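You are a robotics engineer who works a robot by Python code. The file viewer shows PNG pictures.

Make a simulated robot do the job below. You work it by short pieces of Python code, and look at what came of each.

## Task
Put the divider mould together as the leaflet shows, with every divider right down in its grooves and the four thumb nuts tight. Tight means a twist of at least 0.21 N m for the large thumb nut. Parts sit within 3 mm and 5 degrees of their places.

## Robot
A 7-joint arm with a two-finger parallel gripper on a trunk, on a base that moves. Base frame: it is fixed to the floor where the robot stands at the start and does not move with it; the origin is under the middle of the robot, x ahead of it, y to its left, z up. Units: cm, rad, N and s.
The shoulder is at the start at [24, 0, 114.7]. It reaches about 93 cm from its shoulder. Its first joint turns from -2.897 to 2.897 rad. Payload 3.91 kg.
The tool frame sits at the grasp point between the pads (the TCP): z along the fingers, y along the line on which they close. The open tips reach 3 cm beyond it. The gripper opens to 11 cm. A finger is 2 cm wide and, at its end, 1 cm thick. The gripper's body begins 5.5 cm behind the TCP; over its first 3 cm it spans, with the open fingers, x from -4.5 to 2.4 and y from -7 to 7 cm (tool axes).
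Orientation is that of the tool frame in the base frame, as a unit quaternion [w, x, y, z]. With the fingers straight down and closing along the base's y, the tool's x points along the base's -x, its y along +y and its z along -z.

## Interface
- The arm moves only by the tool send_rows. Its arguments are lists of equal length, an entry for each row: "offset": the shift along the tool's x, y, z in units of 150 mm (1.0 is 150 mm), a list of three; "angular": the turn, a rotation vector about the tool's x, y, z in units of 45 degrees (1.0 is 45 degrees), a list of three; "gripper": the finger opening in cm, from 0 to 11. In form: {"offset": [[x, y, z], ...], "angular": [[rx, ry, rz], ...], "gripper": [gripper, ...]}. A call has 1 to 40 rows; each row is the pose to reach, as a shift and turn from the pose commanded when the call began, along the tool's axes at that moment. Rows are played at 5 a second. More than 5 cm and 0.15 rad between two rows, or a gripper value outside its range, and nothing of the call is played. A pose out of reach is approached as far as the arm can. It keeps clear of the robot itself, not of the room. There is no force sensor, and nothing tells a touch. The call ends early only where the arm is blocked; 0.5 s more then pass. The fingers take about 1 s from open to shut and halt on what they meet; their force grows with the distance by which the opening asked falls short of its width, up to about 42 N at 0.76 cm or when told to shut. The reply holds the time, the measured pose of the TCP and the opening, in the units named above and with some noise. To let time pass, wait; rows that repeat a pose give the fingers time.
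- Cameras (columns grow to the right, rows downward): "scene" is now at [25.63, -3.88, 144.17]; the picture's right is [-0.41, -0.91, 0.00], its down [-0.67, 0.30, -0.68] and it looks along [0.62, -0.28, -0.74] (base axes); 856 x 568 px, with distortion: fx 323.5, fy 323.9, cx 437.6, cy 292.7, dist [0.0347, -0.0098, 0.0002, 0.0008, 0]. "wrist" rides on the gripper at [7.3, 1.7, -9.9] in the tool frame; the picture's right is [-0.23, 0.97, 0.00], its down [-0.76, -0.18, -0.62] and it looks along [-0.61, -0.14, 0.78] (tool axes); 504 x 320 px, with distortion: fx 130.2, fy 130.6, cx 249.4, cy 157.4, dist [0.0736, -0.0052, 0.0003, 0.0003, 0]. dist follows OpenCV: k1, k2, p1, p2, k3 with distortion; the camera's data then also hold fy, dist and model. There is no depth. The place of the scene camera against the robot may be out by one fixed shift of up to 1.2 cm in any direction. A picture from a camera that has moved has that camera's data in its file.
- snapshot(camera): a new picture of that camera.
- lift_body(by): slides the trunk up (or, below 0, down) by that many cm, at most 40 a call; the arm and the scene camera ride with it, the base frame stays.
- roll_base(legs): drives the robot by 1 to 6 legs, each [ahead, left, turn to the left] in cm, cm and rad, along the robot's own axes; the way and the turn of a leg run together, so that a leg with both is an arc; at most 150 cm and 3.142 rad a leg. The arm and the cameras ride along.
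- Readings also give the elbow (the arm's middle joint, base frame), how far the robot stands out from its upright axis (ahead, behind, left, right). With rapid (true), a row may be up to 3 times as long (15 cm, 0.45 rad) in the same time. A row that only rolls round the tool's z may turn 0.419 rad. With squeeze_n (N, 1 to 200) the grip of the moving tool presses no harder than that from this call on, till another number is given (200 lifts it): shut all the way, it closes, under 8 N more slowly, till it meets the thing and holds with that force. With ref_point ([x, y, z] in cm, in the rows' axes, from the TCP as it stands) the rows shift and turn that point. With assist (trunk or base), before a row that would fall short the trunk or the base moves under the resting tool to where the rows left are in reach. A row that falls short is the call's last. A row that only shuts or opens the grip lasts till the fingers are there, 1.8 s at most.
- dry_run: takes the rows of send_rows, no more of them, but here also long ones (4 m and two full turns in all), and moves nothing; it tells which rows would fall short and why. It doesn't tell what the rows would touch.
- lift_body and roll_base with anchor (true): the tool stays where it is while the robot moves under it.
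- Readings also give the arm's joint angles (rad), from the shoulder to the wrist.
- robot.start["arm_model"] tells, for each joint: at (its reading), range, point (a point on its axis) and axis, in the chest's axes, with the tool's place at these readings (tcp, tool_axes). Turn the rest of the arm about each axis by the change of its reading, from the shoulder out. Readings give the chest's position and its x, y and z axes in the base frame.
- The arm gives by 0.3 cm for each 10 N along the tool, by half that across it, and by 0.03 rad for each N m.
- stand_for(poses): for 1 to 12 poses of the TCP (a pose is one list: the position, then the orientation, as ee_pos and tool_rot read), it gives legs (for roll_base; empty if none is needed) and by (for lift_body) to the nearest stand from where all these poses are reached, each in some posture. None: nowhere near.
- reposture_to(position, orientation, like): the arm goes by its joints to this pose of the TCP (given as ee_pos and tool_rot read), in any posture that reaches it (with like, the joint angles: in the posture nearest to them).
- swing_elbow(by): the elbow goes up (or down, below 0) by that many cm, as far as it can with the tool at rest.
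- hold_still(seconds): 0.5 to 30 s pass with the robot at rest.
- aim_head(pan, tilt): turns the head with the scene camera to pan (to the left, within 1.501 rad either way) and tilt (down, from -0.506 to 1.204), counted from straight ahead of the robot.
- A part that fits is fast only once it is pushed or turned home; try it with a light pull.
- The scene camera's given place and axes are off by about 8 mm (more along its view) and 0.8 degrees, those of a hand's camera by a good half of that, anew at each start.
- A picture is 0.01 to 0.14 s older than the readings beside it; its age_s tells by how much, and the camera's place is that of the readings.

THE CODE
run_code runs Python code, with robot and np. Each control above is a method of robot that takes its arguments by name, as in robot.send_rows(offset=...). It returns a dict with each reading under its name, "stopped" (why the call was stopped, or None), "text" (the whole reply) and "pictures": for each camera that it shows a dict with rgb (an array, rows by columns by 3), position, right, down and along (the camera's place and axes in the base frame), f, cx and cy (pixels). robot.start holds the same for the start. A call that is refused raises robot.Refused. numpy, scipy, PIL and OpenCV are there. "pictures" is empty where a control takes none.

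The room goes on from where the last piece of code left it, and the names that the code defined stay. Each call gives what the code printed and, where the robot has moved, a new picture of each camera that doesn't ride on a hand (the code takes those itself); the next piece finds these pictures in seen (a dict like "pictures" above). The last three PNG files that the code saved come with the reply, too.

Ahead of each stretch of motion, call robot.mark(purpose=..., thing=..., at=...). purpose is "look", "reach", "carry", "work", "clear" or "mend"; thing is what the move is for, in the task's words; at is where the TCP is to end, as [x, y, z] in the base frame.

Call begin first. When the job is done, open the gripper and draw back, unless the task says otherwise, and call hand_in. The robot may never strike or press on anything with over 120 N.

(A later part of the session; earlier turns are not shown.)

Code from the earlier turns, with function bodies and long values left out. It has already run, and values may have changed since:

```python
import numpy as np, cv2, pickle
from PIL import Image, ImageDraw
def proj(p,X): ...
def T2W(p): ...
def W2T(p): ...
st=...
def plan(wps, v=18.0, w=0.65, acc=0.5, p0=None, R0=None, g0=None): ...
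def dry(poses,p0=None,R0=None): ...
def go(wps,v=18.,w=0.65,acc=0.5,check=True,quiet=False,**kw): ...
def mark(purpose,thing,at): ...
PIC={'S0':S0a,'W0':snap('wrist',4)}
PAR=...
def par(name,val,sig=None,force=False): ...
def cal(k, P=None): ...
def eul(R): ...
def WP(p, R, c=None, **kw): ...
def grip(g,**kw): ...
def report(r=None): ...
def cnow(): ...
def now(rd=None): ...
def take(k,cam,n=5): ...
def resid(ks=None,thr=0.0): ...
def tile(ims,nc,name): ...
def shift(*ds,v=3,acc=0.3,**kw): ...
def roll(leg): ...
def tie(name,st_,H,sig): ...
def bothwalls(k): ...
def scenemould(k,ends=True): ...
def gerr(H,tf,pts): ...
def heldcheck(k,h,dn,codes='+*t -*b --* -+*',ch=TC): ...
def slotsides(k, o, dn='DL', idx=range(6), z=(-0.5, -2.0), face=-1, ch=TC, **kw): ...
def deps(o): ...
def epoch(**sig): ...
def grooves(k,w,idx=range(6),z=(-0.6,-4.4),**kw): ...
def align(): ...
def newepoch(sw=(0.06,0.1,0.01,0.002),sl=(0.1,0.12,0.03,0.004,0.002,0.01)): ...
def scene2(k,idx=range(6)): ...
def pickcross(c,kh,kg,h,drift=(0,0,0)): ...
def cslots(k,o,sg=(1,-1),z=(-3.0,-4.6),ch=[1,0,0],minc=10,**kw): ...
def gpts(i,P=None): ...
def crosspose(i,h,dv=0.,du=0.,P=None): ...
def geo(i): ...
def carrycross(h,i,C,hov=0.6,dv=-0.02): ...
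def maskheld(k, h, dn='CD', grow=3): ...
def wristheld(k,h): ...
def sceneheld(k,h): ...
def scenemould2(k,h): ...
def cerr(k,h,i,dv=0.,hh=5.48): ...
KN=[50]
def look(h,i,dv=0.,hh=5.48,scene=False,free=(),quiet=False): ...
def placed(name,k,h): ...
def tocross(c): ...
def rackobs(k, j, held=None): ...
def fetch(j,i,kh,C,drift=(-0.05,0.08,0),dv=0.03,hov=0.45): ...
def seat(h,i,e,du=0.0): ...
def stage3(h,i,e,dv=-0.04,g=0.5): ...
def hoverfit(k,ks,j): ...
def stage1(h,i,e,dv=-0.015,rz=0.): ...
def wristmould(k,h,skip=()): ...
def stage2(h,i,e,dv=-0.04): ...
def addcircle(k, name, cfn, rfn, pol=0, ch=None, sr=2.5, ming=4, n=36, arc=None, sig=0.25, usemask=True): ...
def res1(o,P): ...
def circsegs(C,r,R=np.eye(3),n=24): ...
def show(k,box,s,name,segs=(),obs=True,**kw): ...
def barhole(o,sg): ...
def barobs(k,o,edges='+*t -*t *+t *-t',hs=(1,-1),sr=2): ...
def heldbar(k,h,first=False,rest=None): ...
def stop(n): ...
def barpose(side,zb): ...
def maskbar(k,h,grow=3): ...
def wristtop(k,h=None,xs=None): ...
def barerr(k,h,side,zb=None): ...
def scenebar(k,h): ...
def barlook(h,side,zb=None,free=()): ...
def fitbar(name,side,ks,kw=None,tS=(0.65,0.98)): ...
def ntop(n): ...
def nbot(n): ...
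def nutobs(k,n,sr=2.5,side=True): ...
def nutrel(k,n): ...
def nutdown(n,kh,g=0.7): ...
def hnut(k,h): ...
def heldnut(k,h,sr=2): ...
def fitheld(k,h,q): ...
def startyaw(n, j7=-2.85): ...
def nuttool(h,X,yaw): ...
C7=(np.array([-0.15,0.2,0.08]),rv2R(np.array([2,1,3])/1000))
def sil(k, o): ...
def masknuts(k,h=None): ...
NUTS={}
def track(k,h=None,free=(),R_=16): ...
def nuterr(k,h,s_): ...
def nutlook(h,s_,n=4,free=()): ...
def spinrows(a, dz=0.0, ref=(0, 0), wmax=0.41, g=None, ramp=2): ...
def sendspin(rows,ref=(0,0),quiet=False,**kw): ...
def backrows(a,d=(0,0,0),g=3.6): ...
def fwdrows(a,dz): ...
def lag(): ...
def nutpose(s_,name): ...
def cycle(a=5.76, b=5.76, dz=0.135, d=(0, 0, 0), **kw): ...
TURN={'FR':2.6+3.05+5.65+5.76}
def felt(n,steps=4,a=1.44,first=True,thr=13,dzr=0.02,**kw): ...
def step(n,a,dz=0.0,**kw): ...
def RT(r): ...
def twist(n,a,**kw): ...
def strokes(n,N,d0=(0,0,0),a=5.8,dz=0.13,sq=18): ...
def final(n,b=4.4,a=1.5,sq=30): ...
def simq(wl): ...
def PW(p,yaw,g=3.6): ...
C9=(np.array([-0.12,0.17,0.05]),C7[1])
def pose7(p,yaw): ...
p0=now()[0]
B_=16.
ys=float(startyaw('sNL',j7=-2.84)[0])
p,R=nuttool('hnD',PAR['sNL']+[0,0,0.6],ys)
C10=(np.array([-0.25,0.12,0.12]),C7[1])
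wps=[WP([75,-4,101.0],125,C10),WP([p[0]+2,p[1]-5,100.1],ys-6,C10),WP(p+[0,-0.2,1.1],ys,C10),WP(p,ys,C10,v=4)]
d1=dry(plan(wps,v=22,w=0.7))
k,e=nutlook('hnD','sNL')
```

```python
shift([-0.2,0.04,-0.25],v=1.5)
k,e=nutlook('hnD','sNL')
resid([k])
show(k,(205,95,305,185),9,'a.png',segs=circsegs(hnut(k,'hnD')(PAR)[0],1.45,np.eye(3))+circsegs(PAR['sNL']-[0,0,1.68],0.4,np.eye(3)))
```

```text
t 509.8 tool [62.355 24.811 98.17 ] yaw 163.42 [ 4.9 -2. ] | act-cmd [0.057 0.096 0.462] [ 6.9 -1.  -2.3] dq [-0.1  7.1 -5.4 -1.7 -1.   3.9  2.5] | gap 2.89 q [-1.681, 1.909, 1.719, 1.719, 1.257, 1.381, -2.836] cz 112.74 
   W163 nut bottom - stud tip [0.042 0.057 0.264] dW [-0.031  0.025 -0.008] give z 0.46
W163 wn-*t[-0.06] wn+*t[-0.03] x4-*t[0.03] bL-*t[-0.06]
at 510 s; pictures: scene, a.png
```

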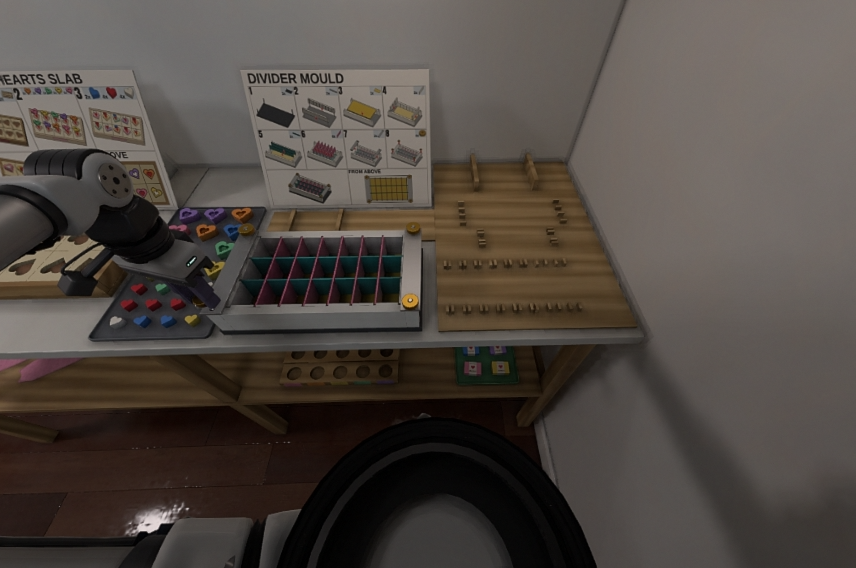

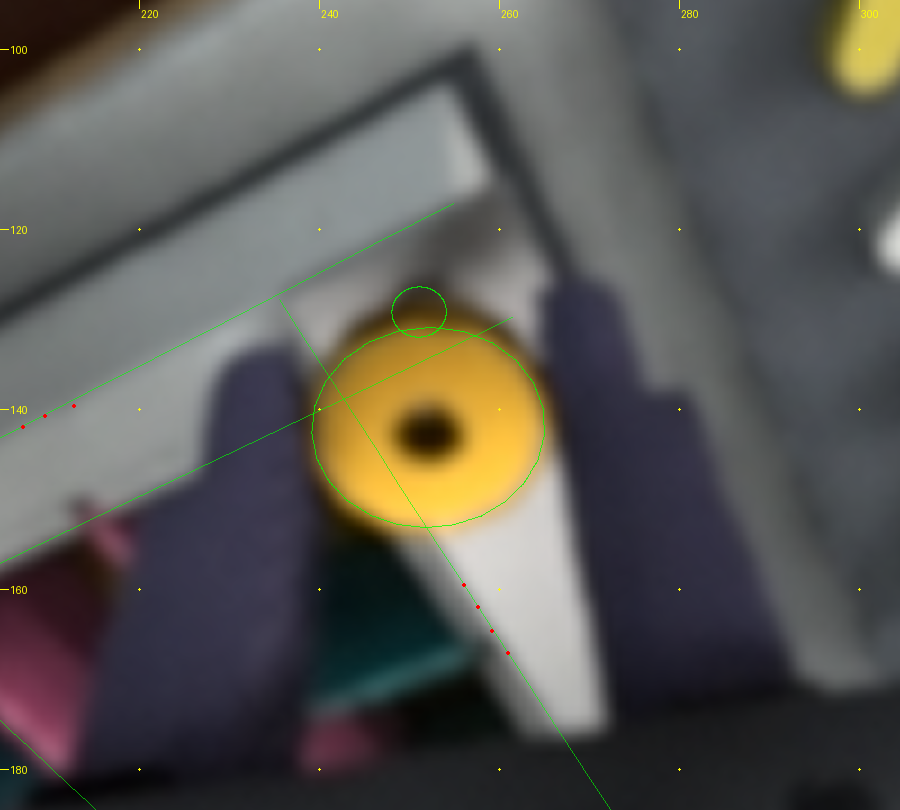

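```python
shift([-0.02,-0.02,-0.15],[0,0,-0.55],v=2)
k,e=nutlook('hnD','sNL')
if e[2]<-0.25:
    shift([0.0,0.0,-(1.0+e[2])-0.25],v=2)
    k,e=nutlook('hnD','sNL')
show(k,(205,95,305,185),9,'a.png',segs=circsegs(hnut(k,'hnD')(PAR)[0],1.45,np.eye(3)))
```

```text
t 510.9 tool [62.316 24.752 97.394] yaw 163.44 [ 4.7 -0.9] | act-cmd [0.037 0.057 0.387] [ 6.7  0.1 -2. ] dq [ 0.1  6.6 -4.2 -0.2 -0.3  3.4  0.9] | gap 2.89 q [-1.679, 1.901, 1.731, 1.724, 1.267, 1.37, -2.841] cz 112.74 
   W164 nut bottom - stud tip [ 0.021  0.013 -0.519] dW [-0.009  0.04  -0.015] give z 0.39
t 511.8 tool [62.287 24.815 96.864] yaw 163.48 [2.4 1. ] | act-cmd [0.009 0.121 0.588] [ 4.4  2.  -1.4] dq [-0.   8.4 -6.8 -4.3 -5.5  8.8  4.4] | gap 2.89 q [-1.676, 1.894, 1.74, 1.721, 1.272, 1.365, -2.84] cz 112.75 
   W165 nut bottom - stud tip [ 0.     0.024 -1.039] dW [ 0.005 -0.005 -0.006] give z 0.59
at 512 s; pictures: scene, a.png
```

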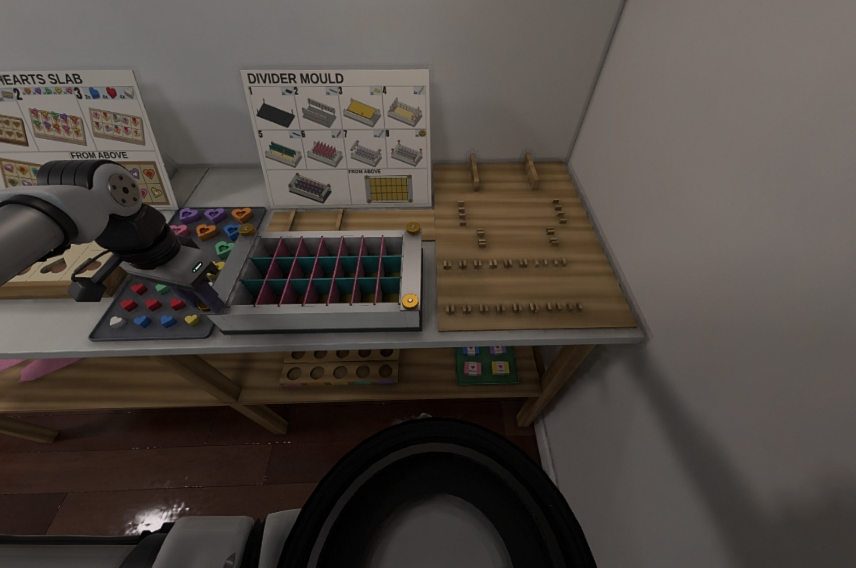

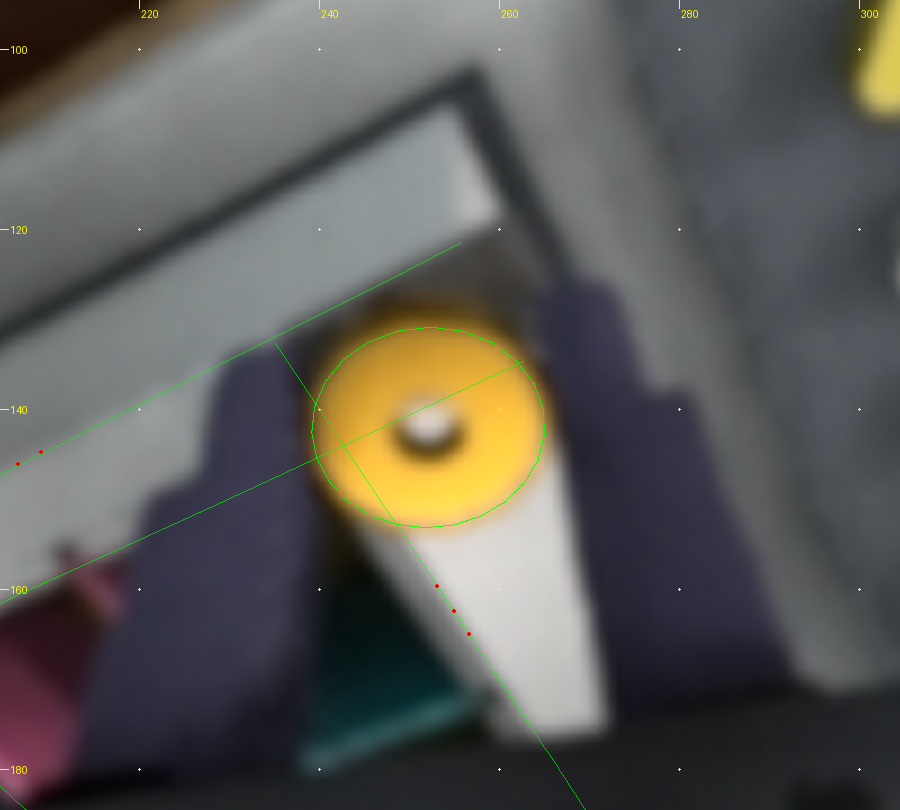

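```python
mark('work','thumb nut',T2W(PAR['sNL']+[0,0,2.0]))
TURN['NL']=0.
sendspin(spinrows(5.7,0.07,g=0),ref=(PAR['hnD'][0],0));TURN['NL']+=5.7
z0=now()[0][2];gz=cnow()[0][2]
shift([0,0,0.6],v=2.5)
print('rise',now()[0][2]-z0)
k,e=nutlook('hnD','sNL')
show(k,(205,95,305,185),9,'a.png',segs=circsegs(hnut(k,'hnD')(PAR)[0],1.45,np.eye(3)))
```

```text
t 515.5 tool [62.346 24.749 96.767] yaw -163.24 [ 5.8 -4.5] | act-cmd [0.067 0.15  0.561] [ 7.8 -3.5 -3.6] dq [ 0.2  7.9 -7.3 -1.7 -1.   2.9  4.5] | gap 2.89 q [-1.693, 1.653, 1.518, 1.726, 1.487, 1.606, 2.812] cz 112.4 
t 516.3 tool [62.372 24.711 96.847] yaw -163.14 [2.1 0.2] | act-cmd [0.093 0.113 0.041] [ 4.1  1.2 -2. ] dq [ 3.3  1.9  0.9 -4.2  2.5  0.5  3. ] | gap 2.9 q [-1.693, 1.656, 1.517, 1.726, 1.48, 1.611, 2.81] cz 112.27 
rise 0.07982026932371866
   W166 nut bottom - stud tip [-0.003  0.02  -1.07 ] dW [-0.084 -0.001 -0.02 ] give z 0.04
at 516 s; pictures: scene, a.png
```

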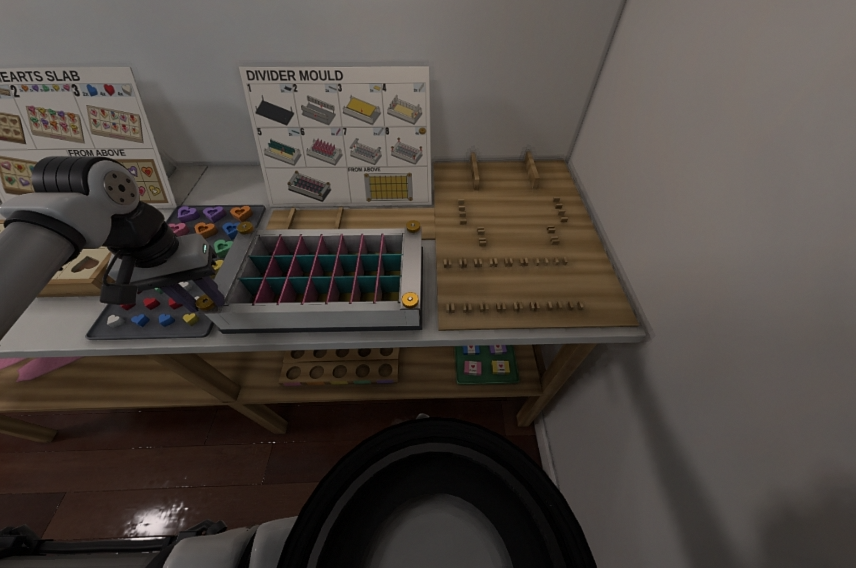

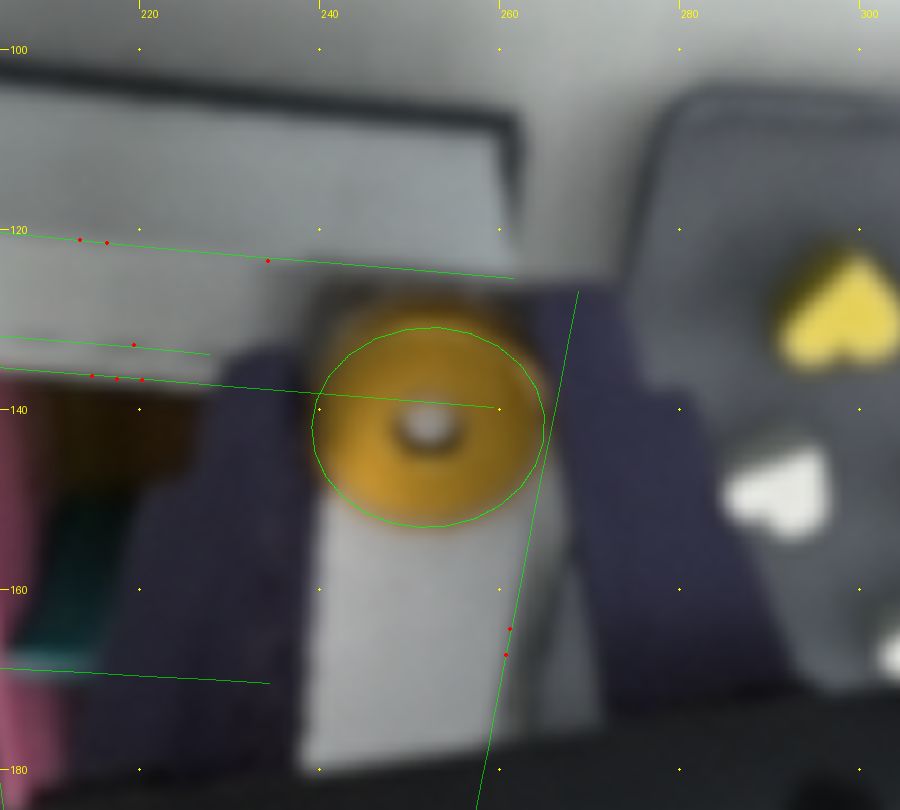

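```python
NUTS['sNL']=PAR['sNL']+[0,0,0.1]
strokes('NL',1,d0=(0.14,0.04,-0.27))
report()
par('tNL',PAR['sNL']+[0,0,0.1],[0.03,0.03,0.5],force=True)
k=nutpose('sNL','tNL')
show(k,(205,95,305,185),9,'a.png')
```

```text
total 11.50 lag -3.6 gap 2.74 J7 2.883 [62.54 24.72 96.92] give [0.12 0.08 0.52] t 525.4 None
t 525.4 tool [62.542 24.721 96.922] yaw -167.25 [ 4.9 -5.9] | act-cmd [0.123 0.083 0.515] [ 6.9 -4.8 -3.6] dq [ 0.8  6.8 -7.2 -0.9 -0.7  1.5  3. ] | gap 2.74 q [-1.689, 1.66, 1.522, 1.721, 1.48, 1.6, 2.883] cz 112.39 
   W167 nut top [62.45  24.742 94.795] in tool [0.008 0.015 2.069] tool-stud [ 0.013 -0.02 ] lag -3.6
at 525 s; pictures: scene, a.png
```

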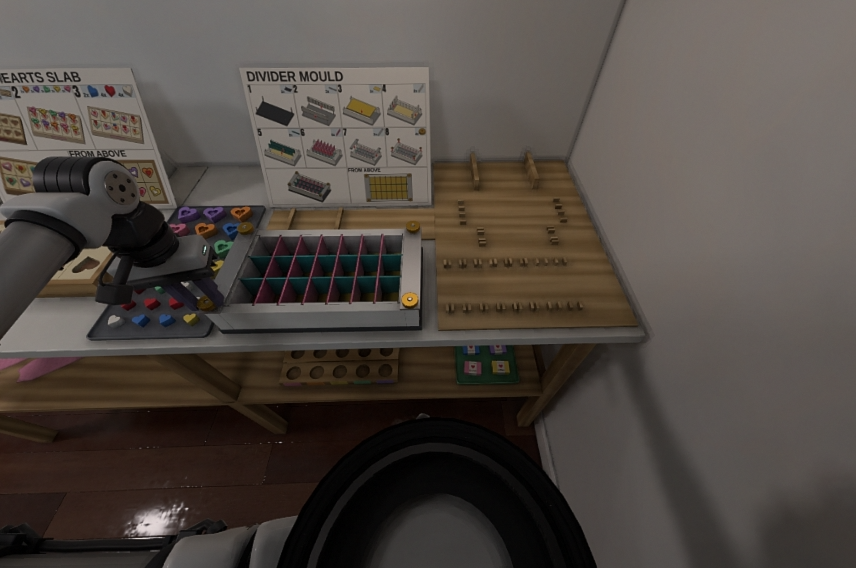

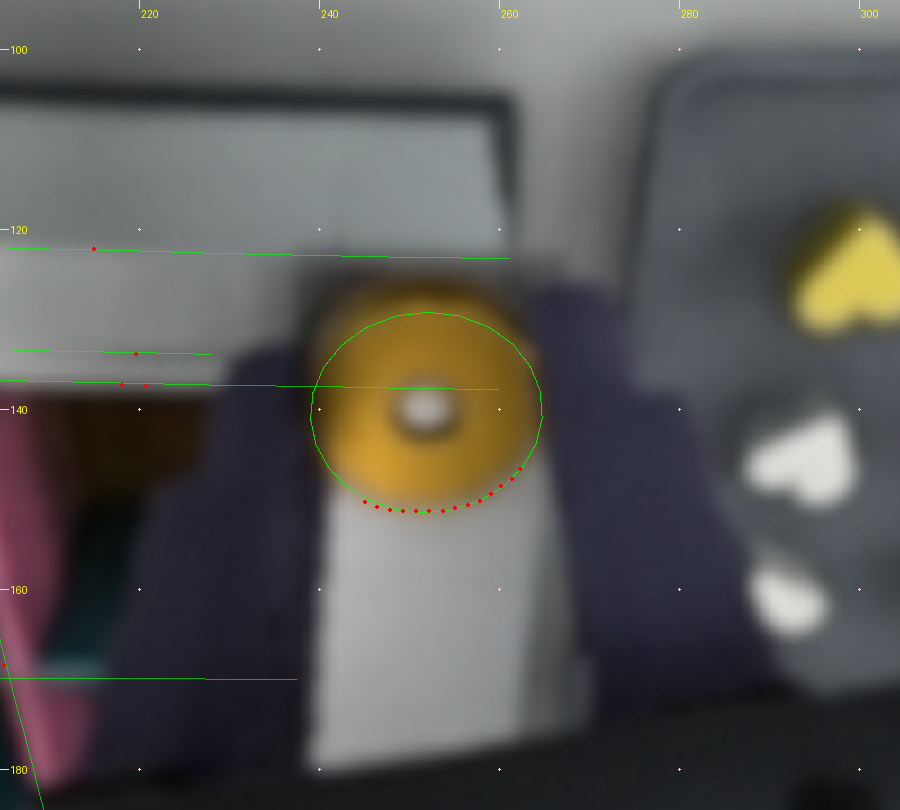

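```python
strokes('NL',3,d0=(0,0,-0.15))
report()
k=nutpose('sNL','tNL')
show(k,(205,95,305,185),9,'a.png')
```

```text
total 17.30 lag -1.9 gap 2.87 J7 2.880 [62.5  24.76 96.61] give [0.08 0.12 0.49] t 534.6 None
   total 23.10 lag -1.8 gap 2.90 J7 2.876 [62.52 24.7  96.45] give [0.11 0.07 0.46] t 543.3 None
   total 28.90 lag 0.4 gap 2.86 J7 2.878 [62.58 24.72 96.34] give [0.17 0.08 0.47] t 552.2 None
t 552.2 tool [62.585 24.717 96.338] yaw -167.08 [ 8.4 -5.9] | act-cmd [0.165 0.08  0.471] [10.4 -4.9  0.4] dq [ 1.7  7.3 -5.7  0.5  2.5 -0.  -3.1] | gap 2.86 q [-1.689, 1.66, 1.532, 1.724, 1.485, 1.59, 2.878] cz 112.2 
   W168 nut top [62.448 24.748 94.55 ] in tool [0.12  0.024 1.765] tool-stud [0.124 0.007] lag 0.4
at 552 s; pictures: scene, a.png
```

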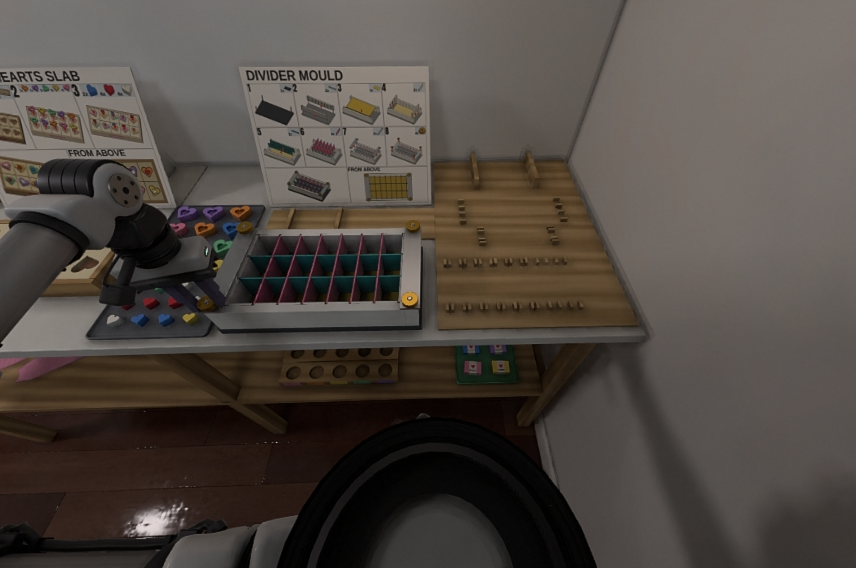

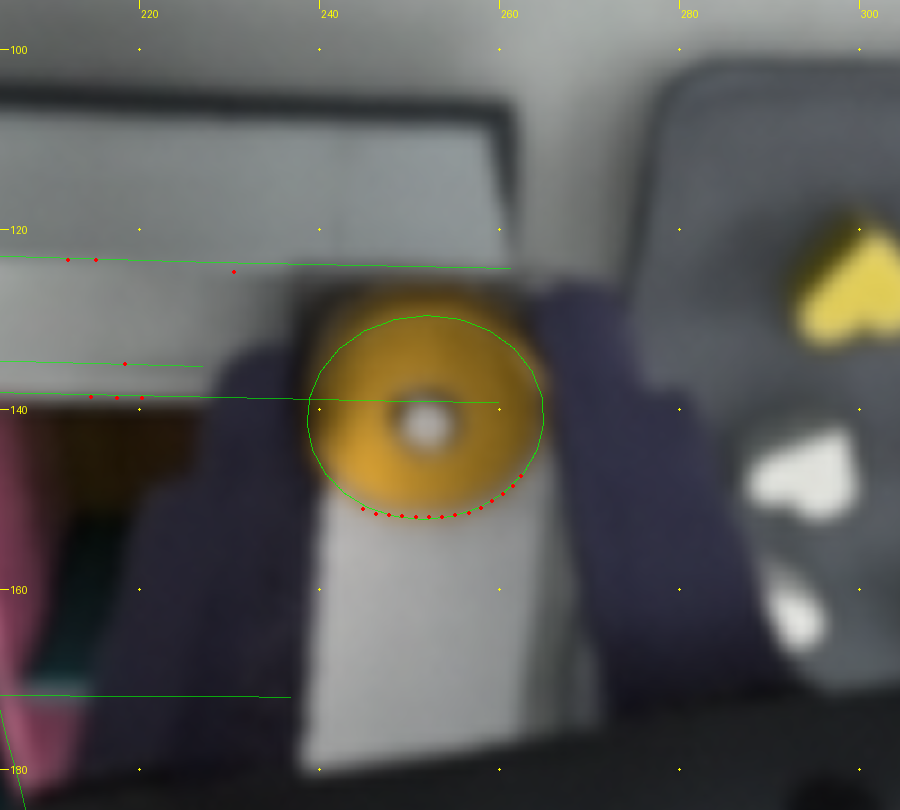

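```python
final('NL',b=4.8,a=1.5,sq=35)
for i in range(3):
    if lag()>15: break
    twist('NL',0.27)
```

```text
total 30.40 lag -0.3 gap 2.80 J7 -0.407 [62.55 24.75 96.42] give [0.13 0.11 0.57] t 558.4 None
   total 30.67 lag 17.9 gap 2.80 dJ7 252 mrad z 96.40 give [0.03 0.15 0.55] t 558.9
at 559 s; pictures: scene
```

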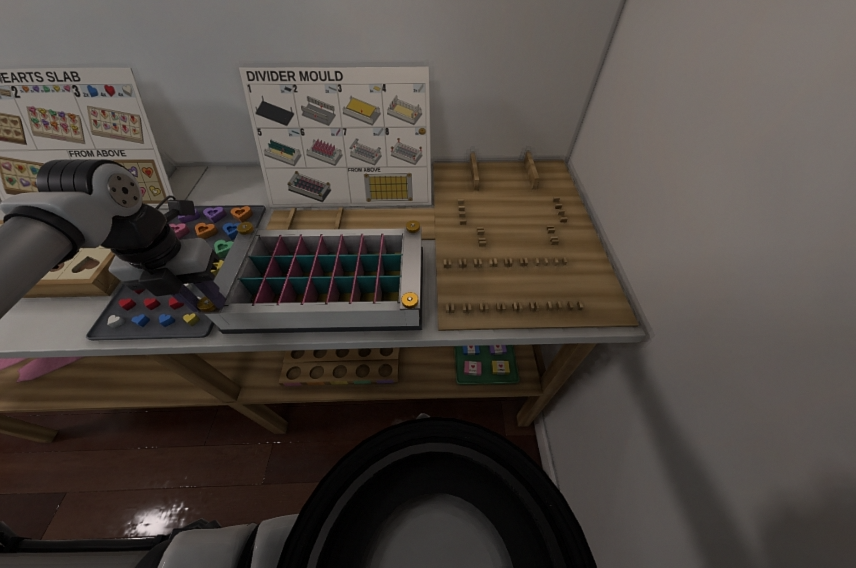

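```python
NUTS['sNL']=np.array([PAR['sNL'][0],PAR['sNL'][1],94.22])
p0=now()[0];y0=eul(now()[1])[0];C11=(cnow()[0],C7[1])
wps=[WP([p0[0],p0[1],99.5],y0,C11,g=5.5),WP([p0[0]-1,p0[1]+4,106],y0,C11,g=8),WP([p0[0]-2,p0[1]+9,111],y0,C11,g=8)]
d1=dry(plan(wps,v=15,w=0.7));print(d1)
if 'every row' in str(d1):
    mark('clear','thumb nut',T2W([p0[0]-2,p0[1]+9,111]))
    grip(4.0,quiet=True)
    go(wps,v=15,w=0.7)
    KN[0]+=1;ks='S%d'%KN[0];take(ks,'scene',10)
    show(ks,(170,195,450,350),4,'a.png',obs=False,gain=1.6)
    KN[0]+=1;k='W%d'%KN[0];take(k,'wrist',6)
    Image.fromarray(np.clip(PIC[k]['rgb']*1.3,0,255).astype(np.uint8)).resize((1260,800),Image.BICUBIC).save('b.png')
```

```text
every row is in reach
t 562.1 tool [ 60.375  33.783 111.1  ] yaw 7.36 [10.1 -4.1] | act-cmd [-0.044  0.145  0.654] [12.1 -3.1  0. ] dq [-1.3  9.8 -5.3 -3.4  2.6  1.4  3.2] | gap 8.02 q [-1.667, 1.902, 1.466, 1.342, 1.276, 1.735, 0.154] cz 112.41
at 562 s; pictures: scene, a.png, b.png
```

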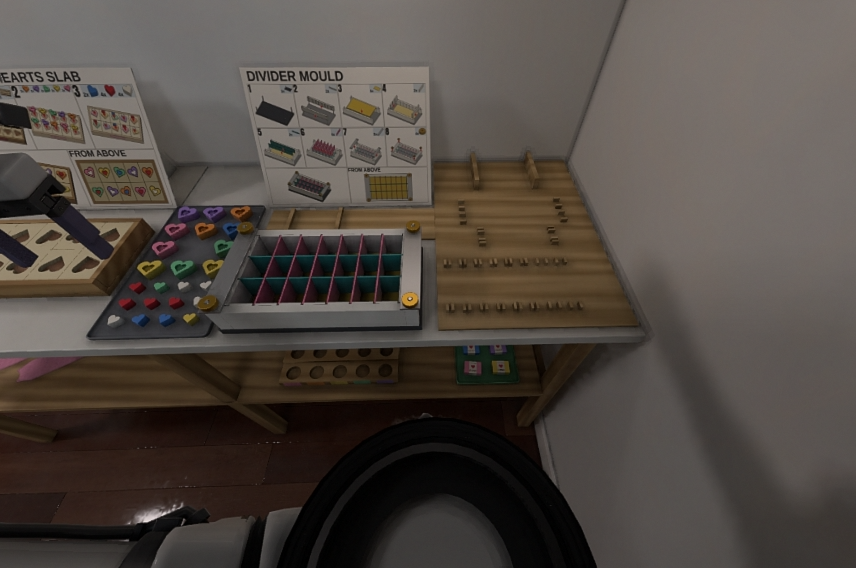

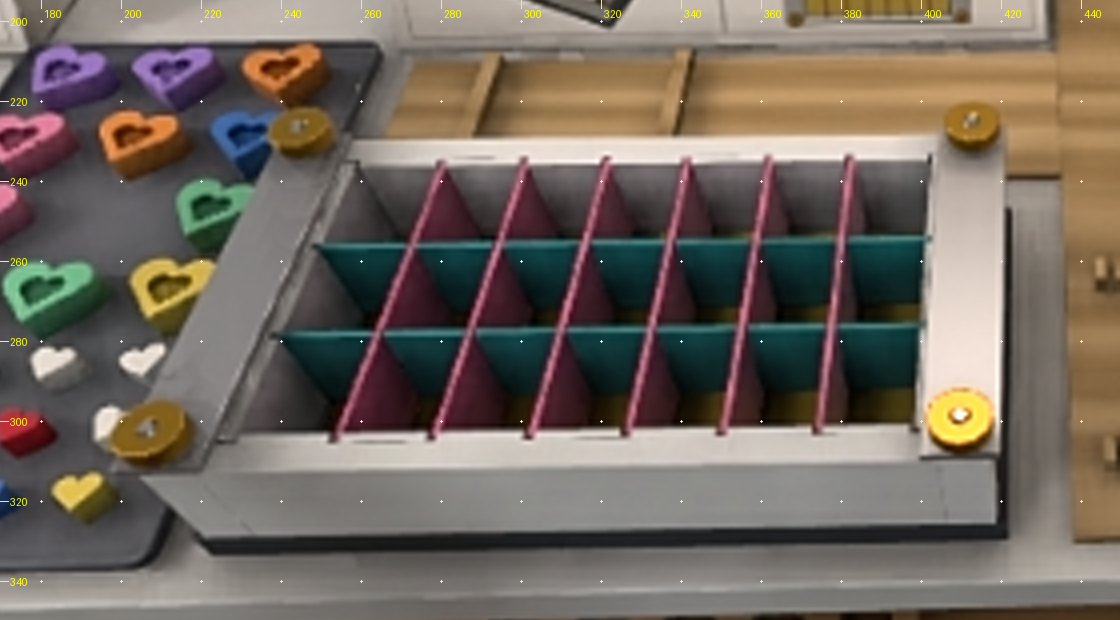

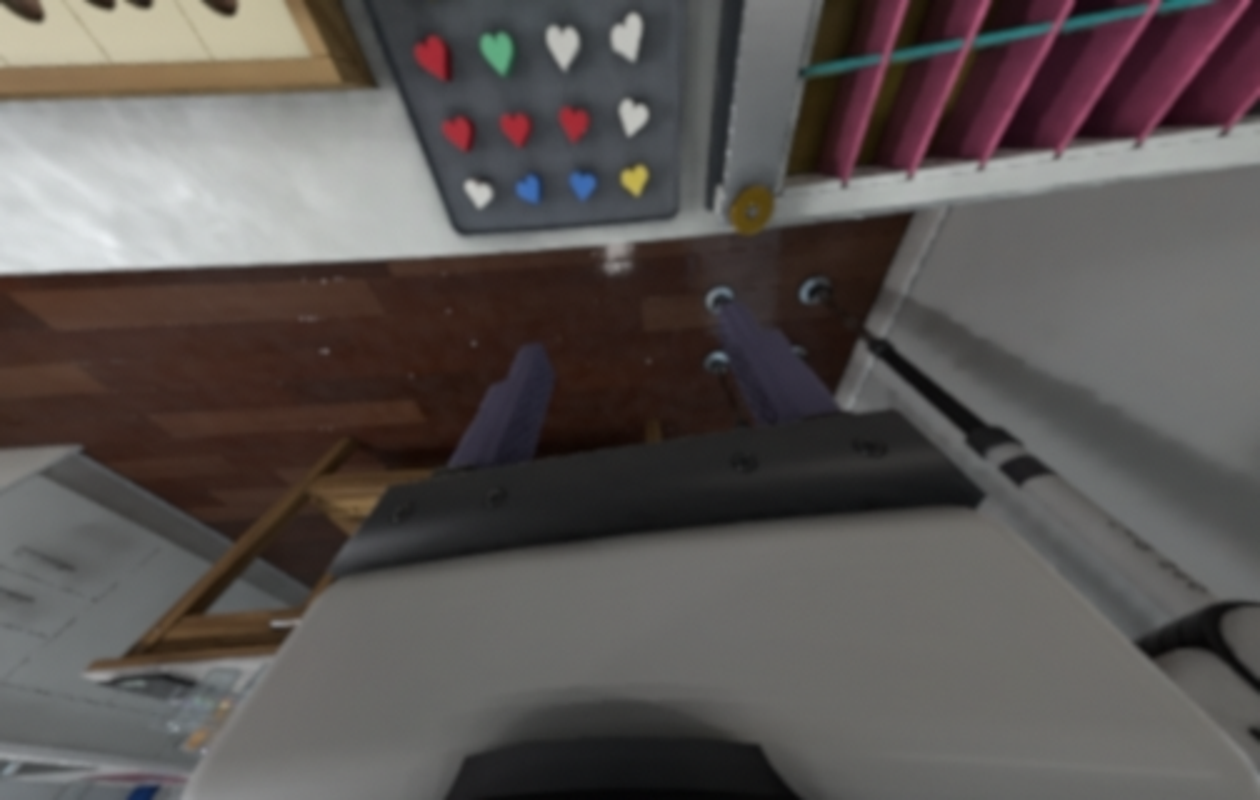

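```python
try:
    scenemould2(ks,None);resid([ks])
except Exception as ex: print('fit',repr(ex))
segs=sum([circsegs(c_,1.45,np.eye(3)) for c_ in NUTS.values()],[])
ims=[]
for n,c_ in NUTS.items():
    c=proj(cal(ks),c_)
    ims.append(show(ks,(int(c[0])-18,int(c[1])-14,int(c[0])+18,int(c[1])+16),14,None,segs=circsegs(c_,1.45,np.eye(3))+circsegs(PAR[n],0.3,np.eye(3)),obs=False,gain=1.6))
tile(ims,2,'a.png')
show(ks,(190,210,435,345),4.5,'b.png',gain=1.6)
s0=robot.start['pictures']['scene']['rgb']
im=np.vstack([s0[:420],PIC[ks]['rgb'][:420]]);Image.fromarray(np.clip(im*1.4,0,255).astype(np.uint8)).resize((1198,1176),Image.BICUBIC).save('c.png')
```

```text
S169 wn-*t[0.15] wf-*t[0.05] wn+*t[0.07] wn+*b[-0.02] base-*b[-0.17] wf+*t[0.02] el-*t[-0.16] el+*t[-0.72] er-*t[0.] lf+*t[0.15] lf-*b[0.01] ln+*t[0.19] ln-*b[-0.09]
at 562 s; pictures: a.png, b.png, c.png
```

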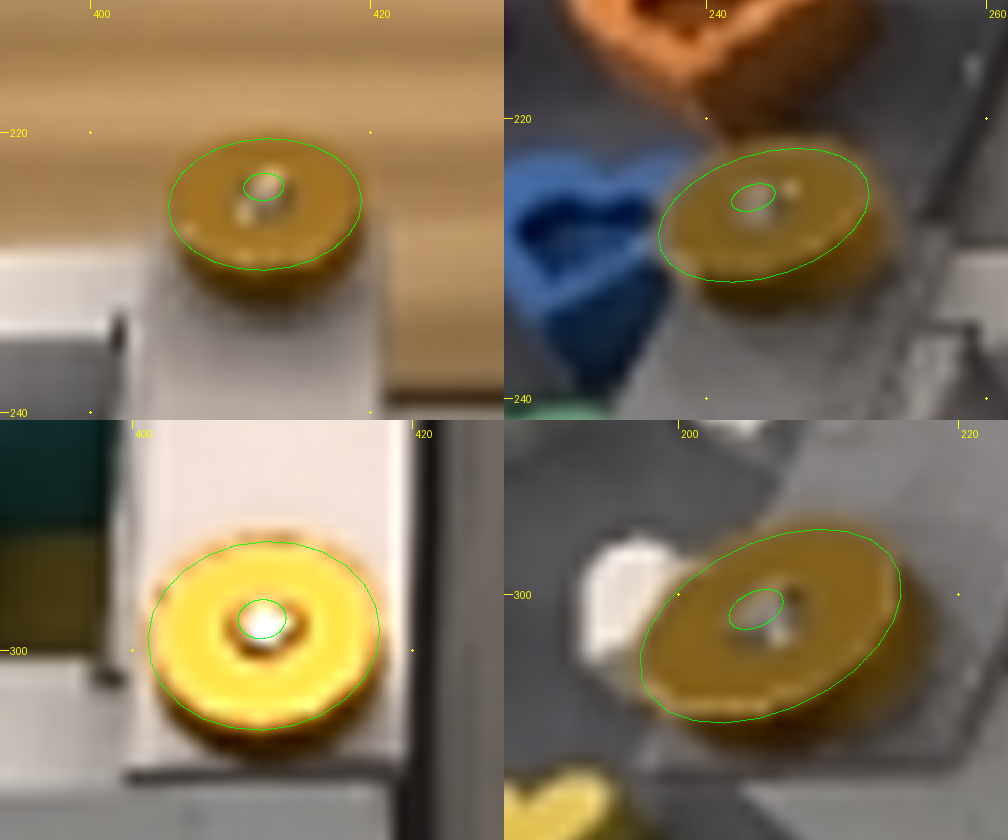

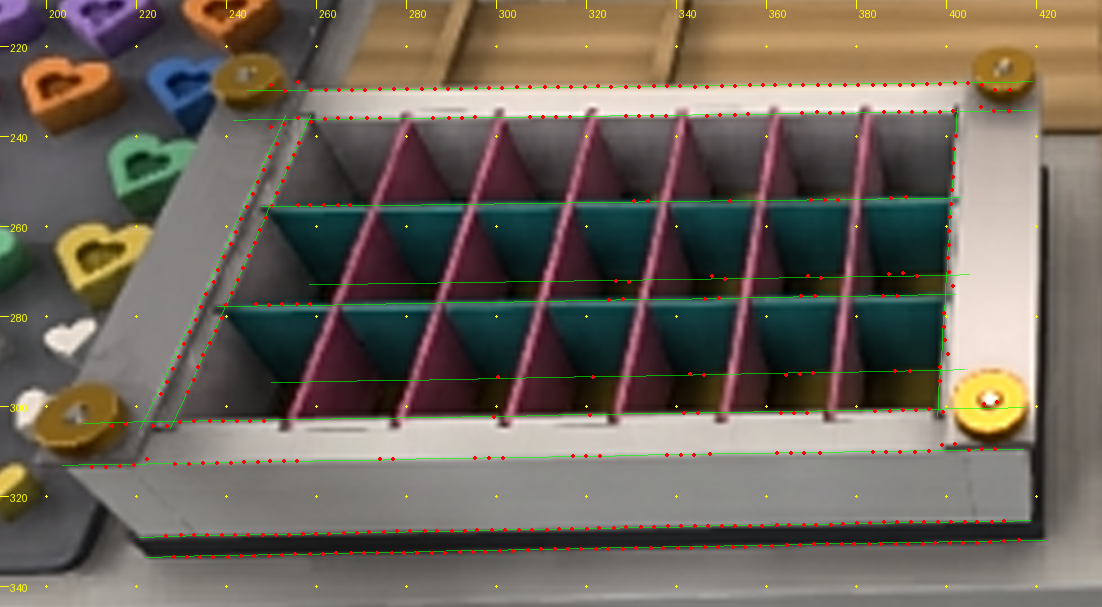

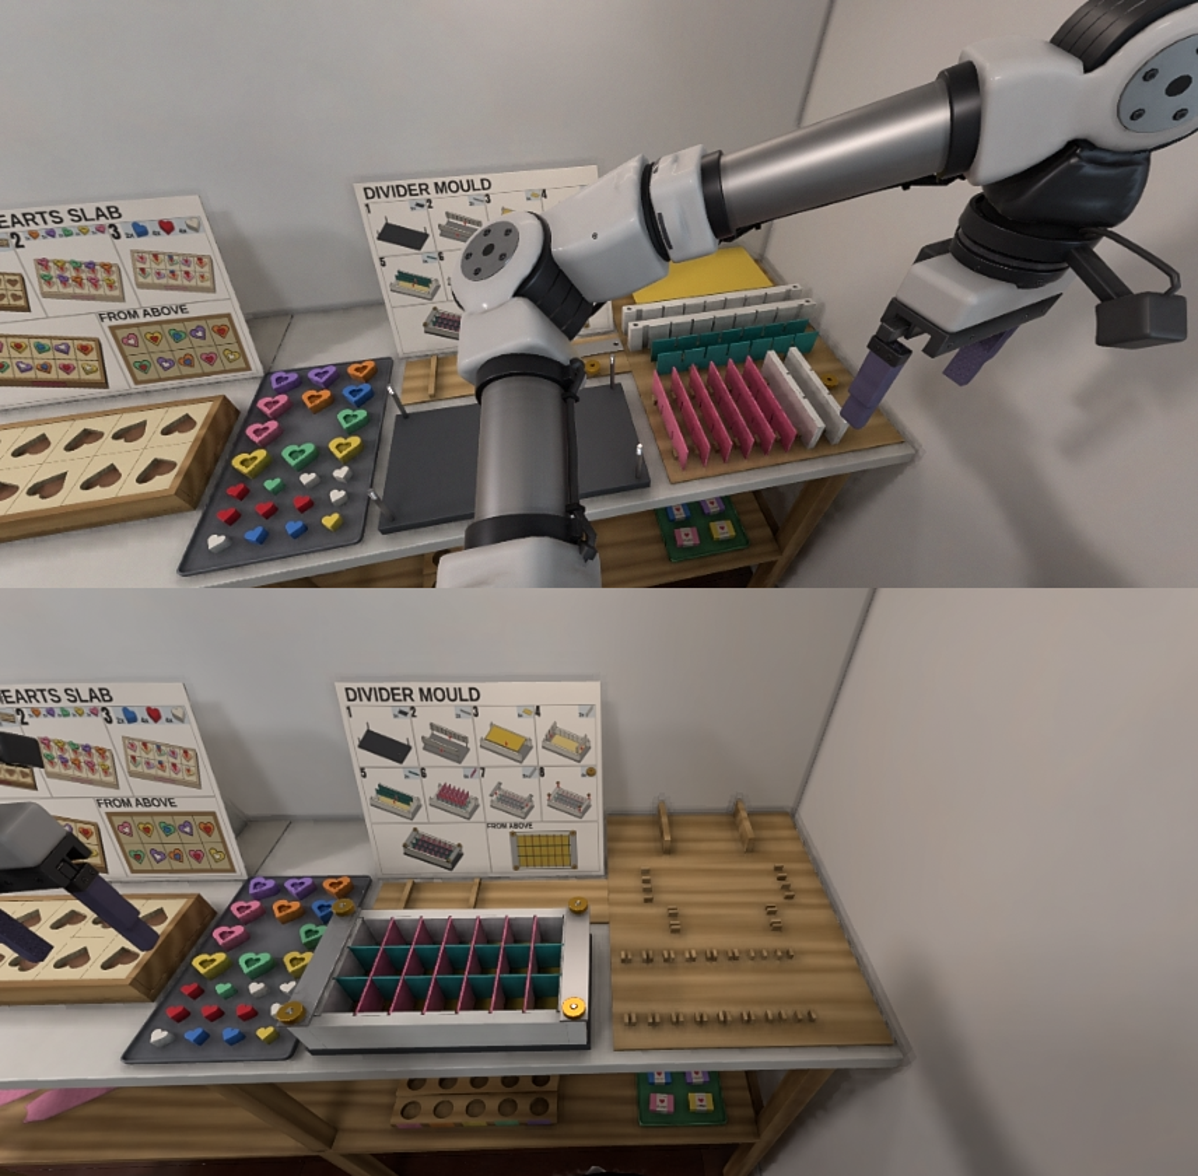

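Request:
hand_in()

```text
Handed in.
```

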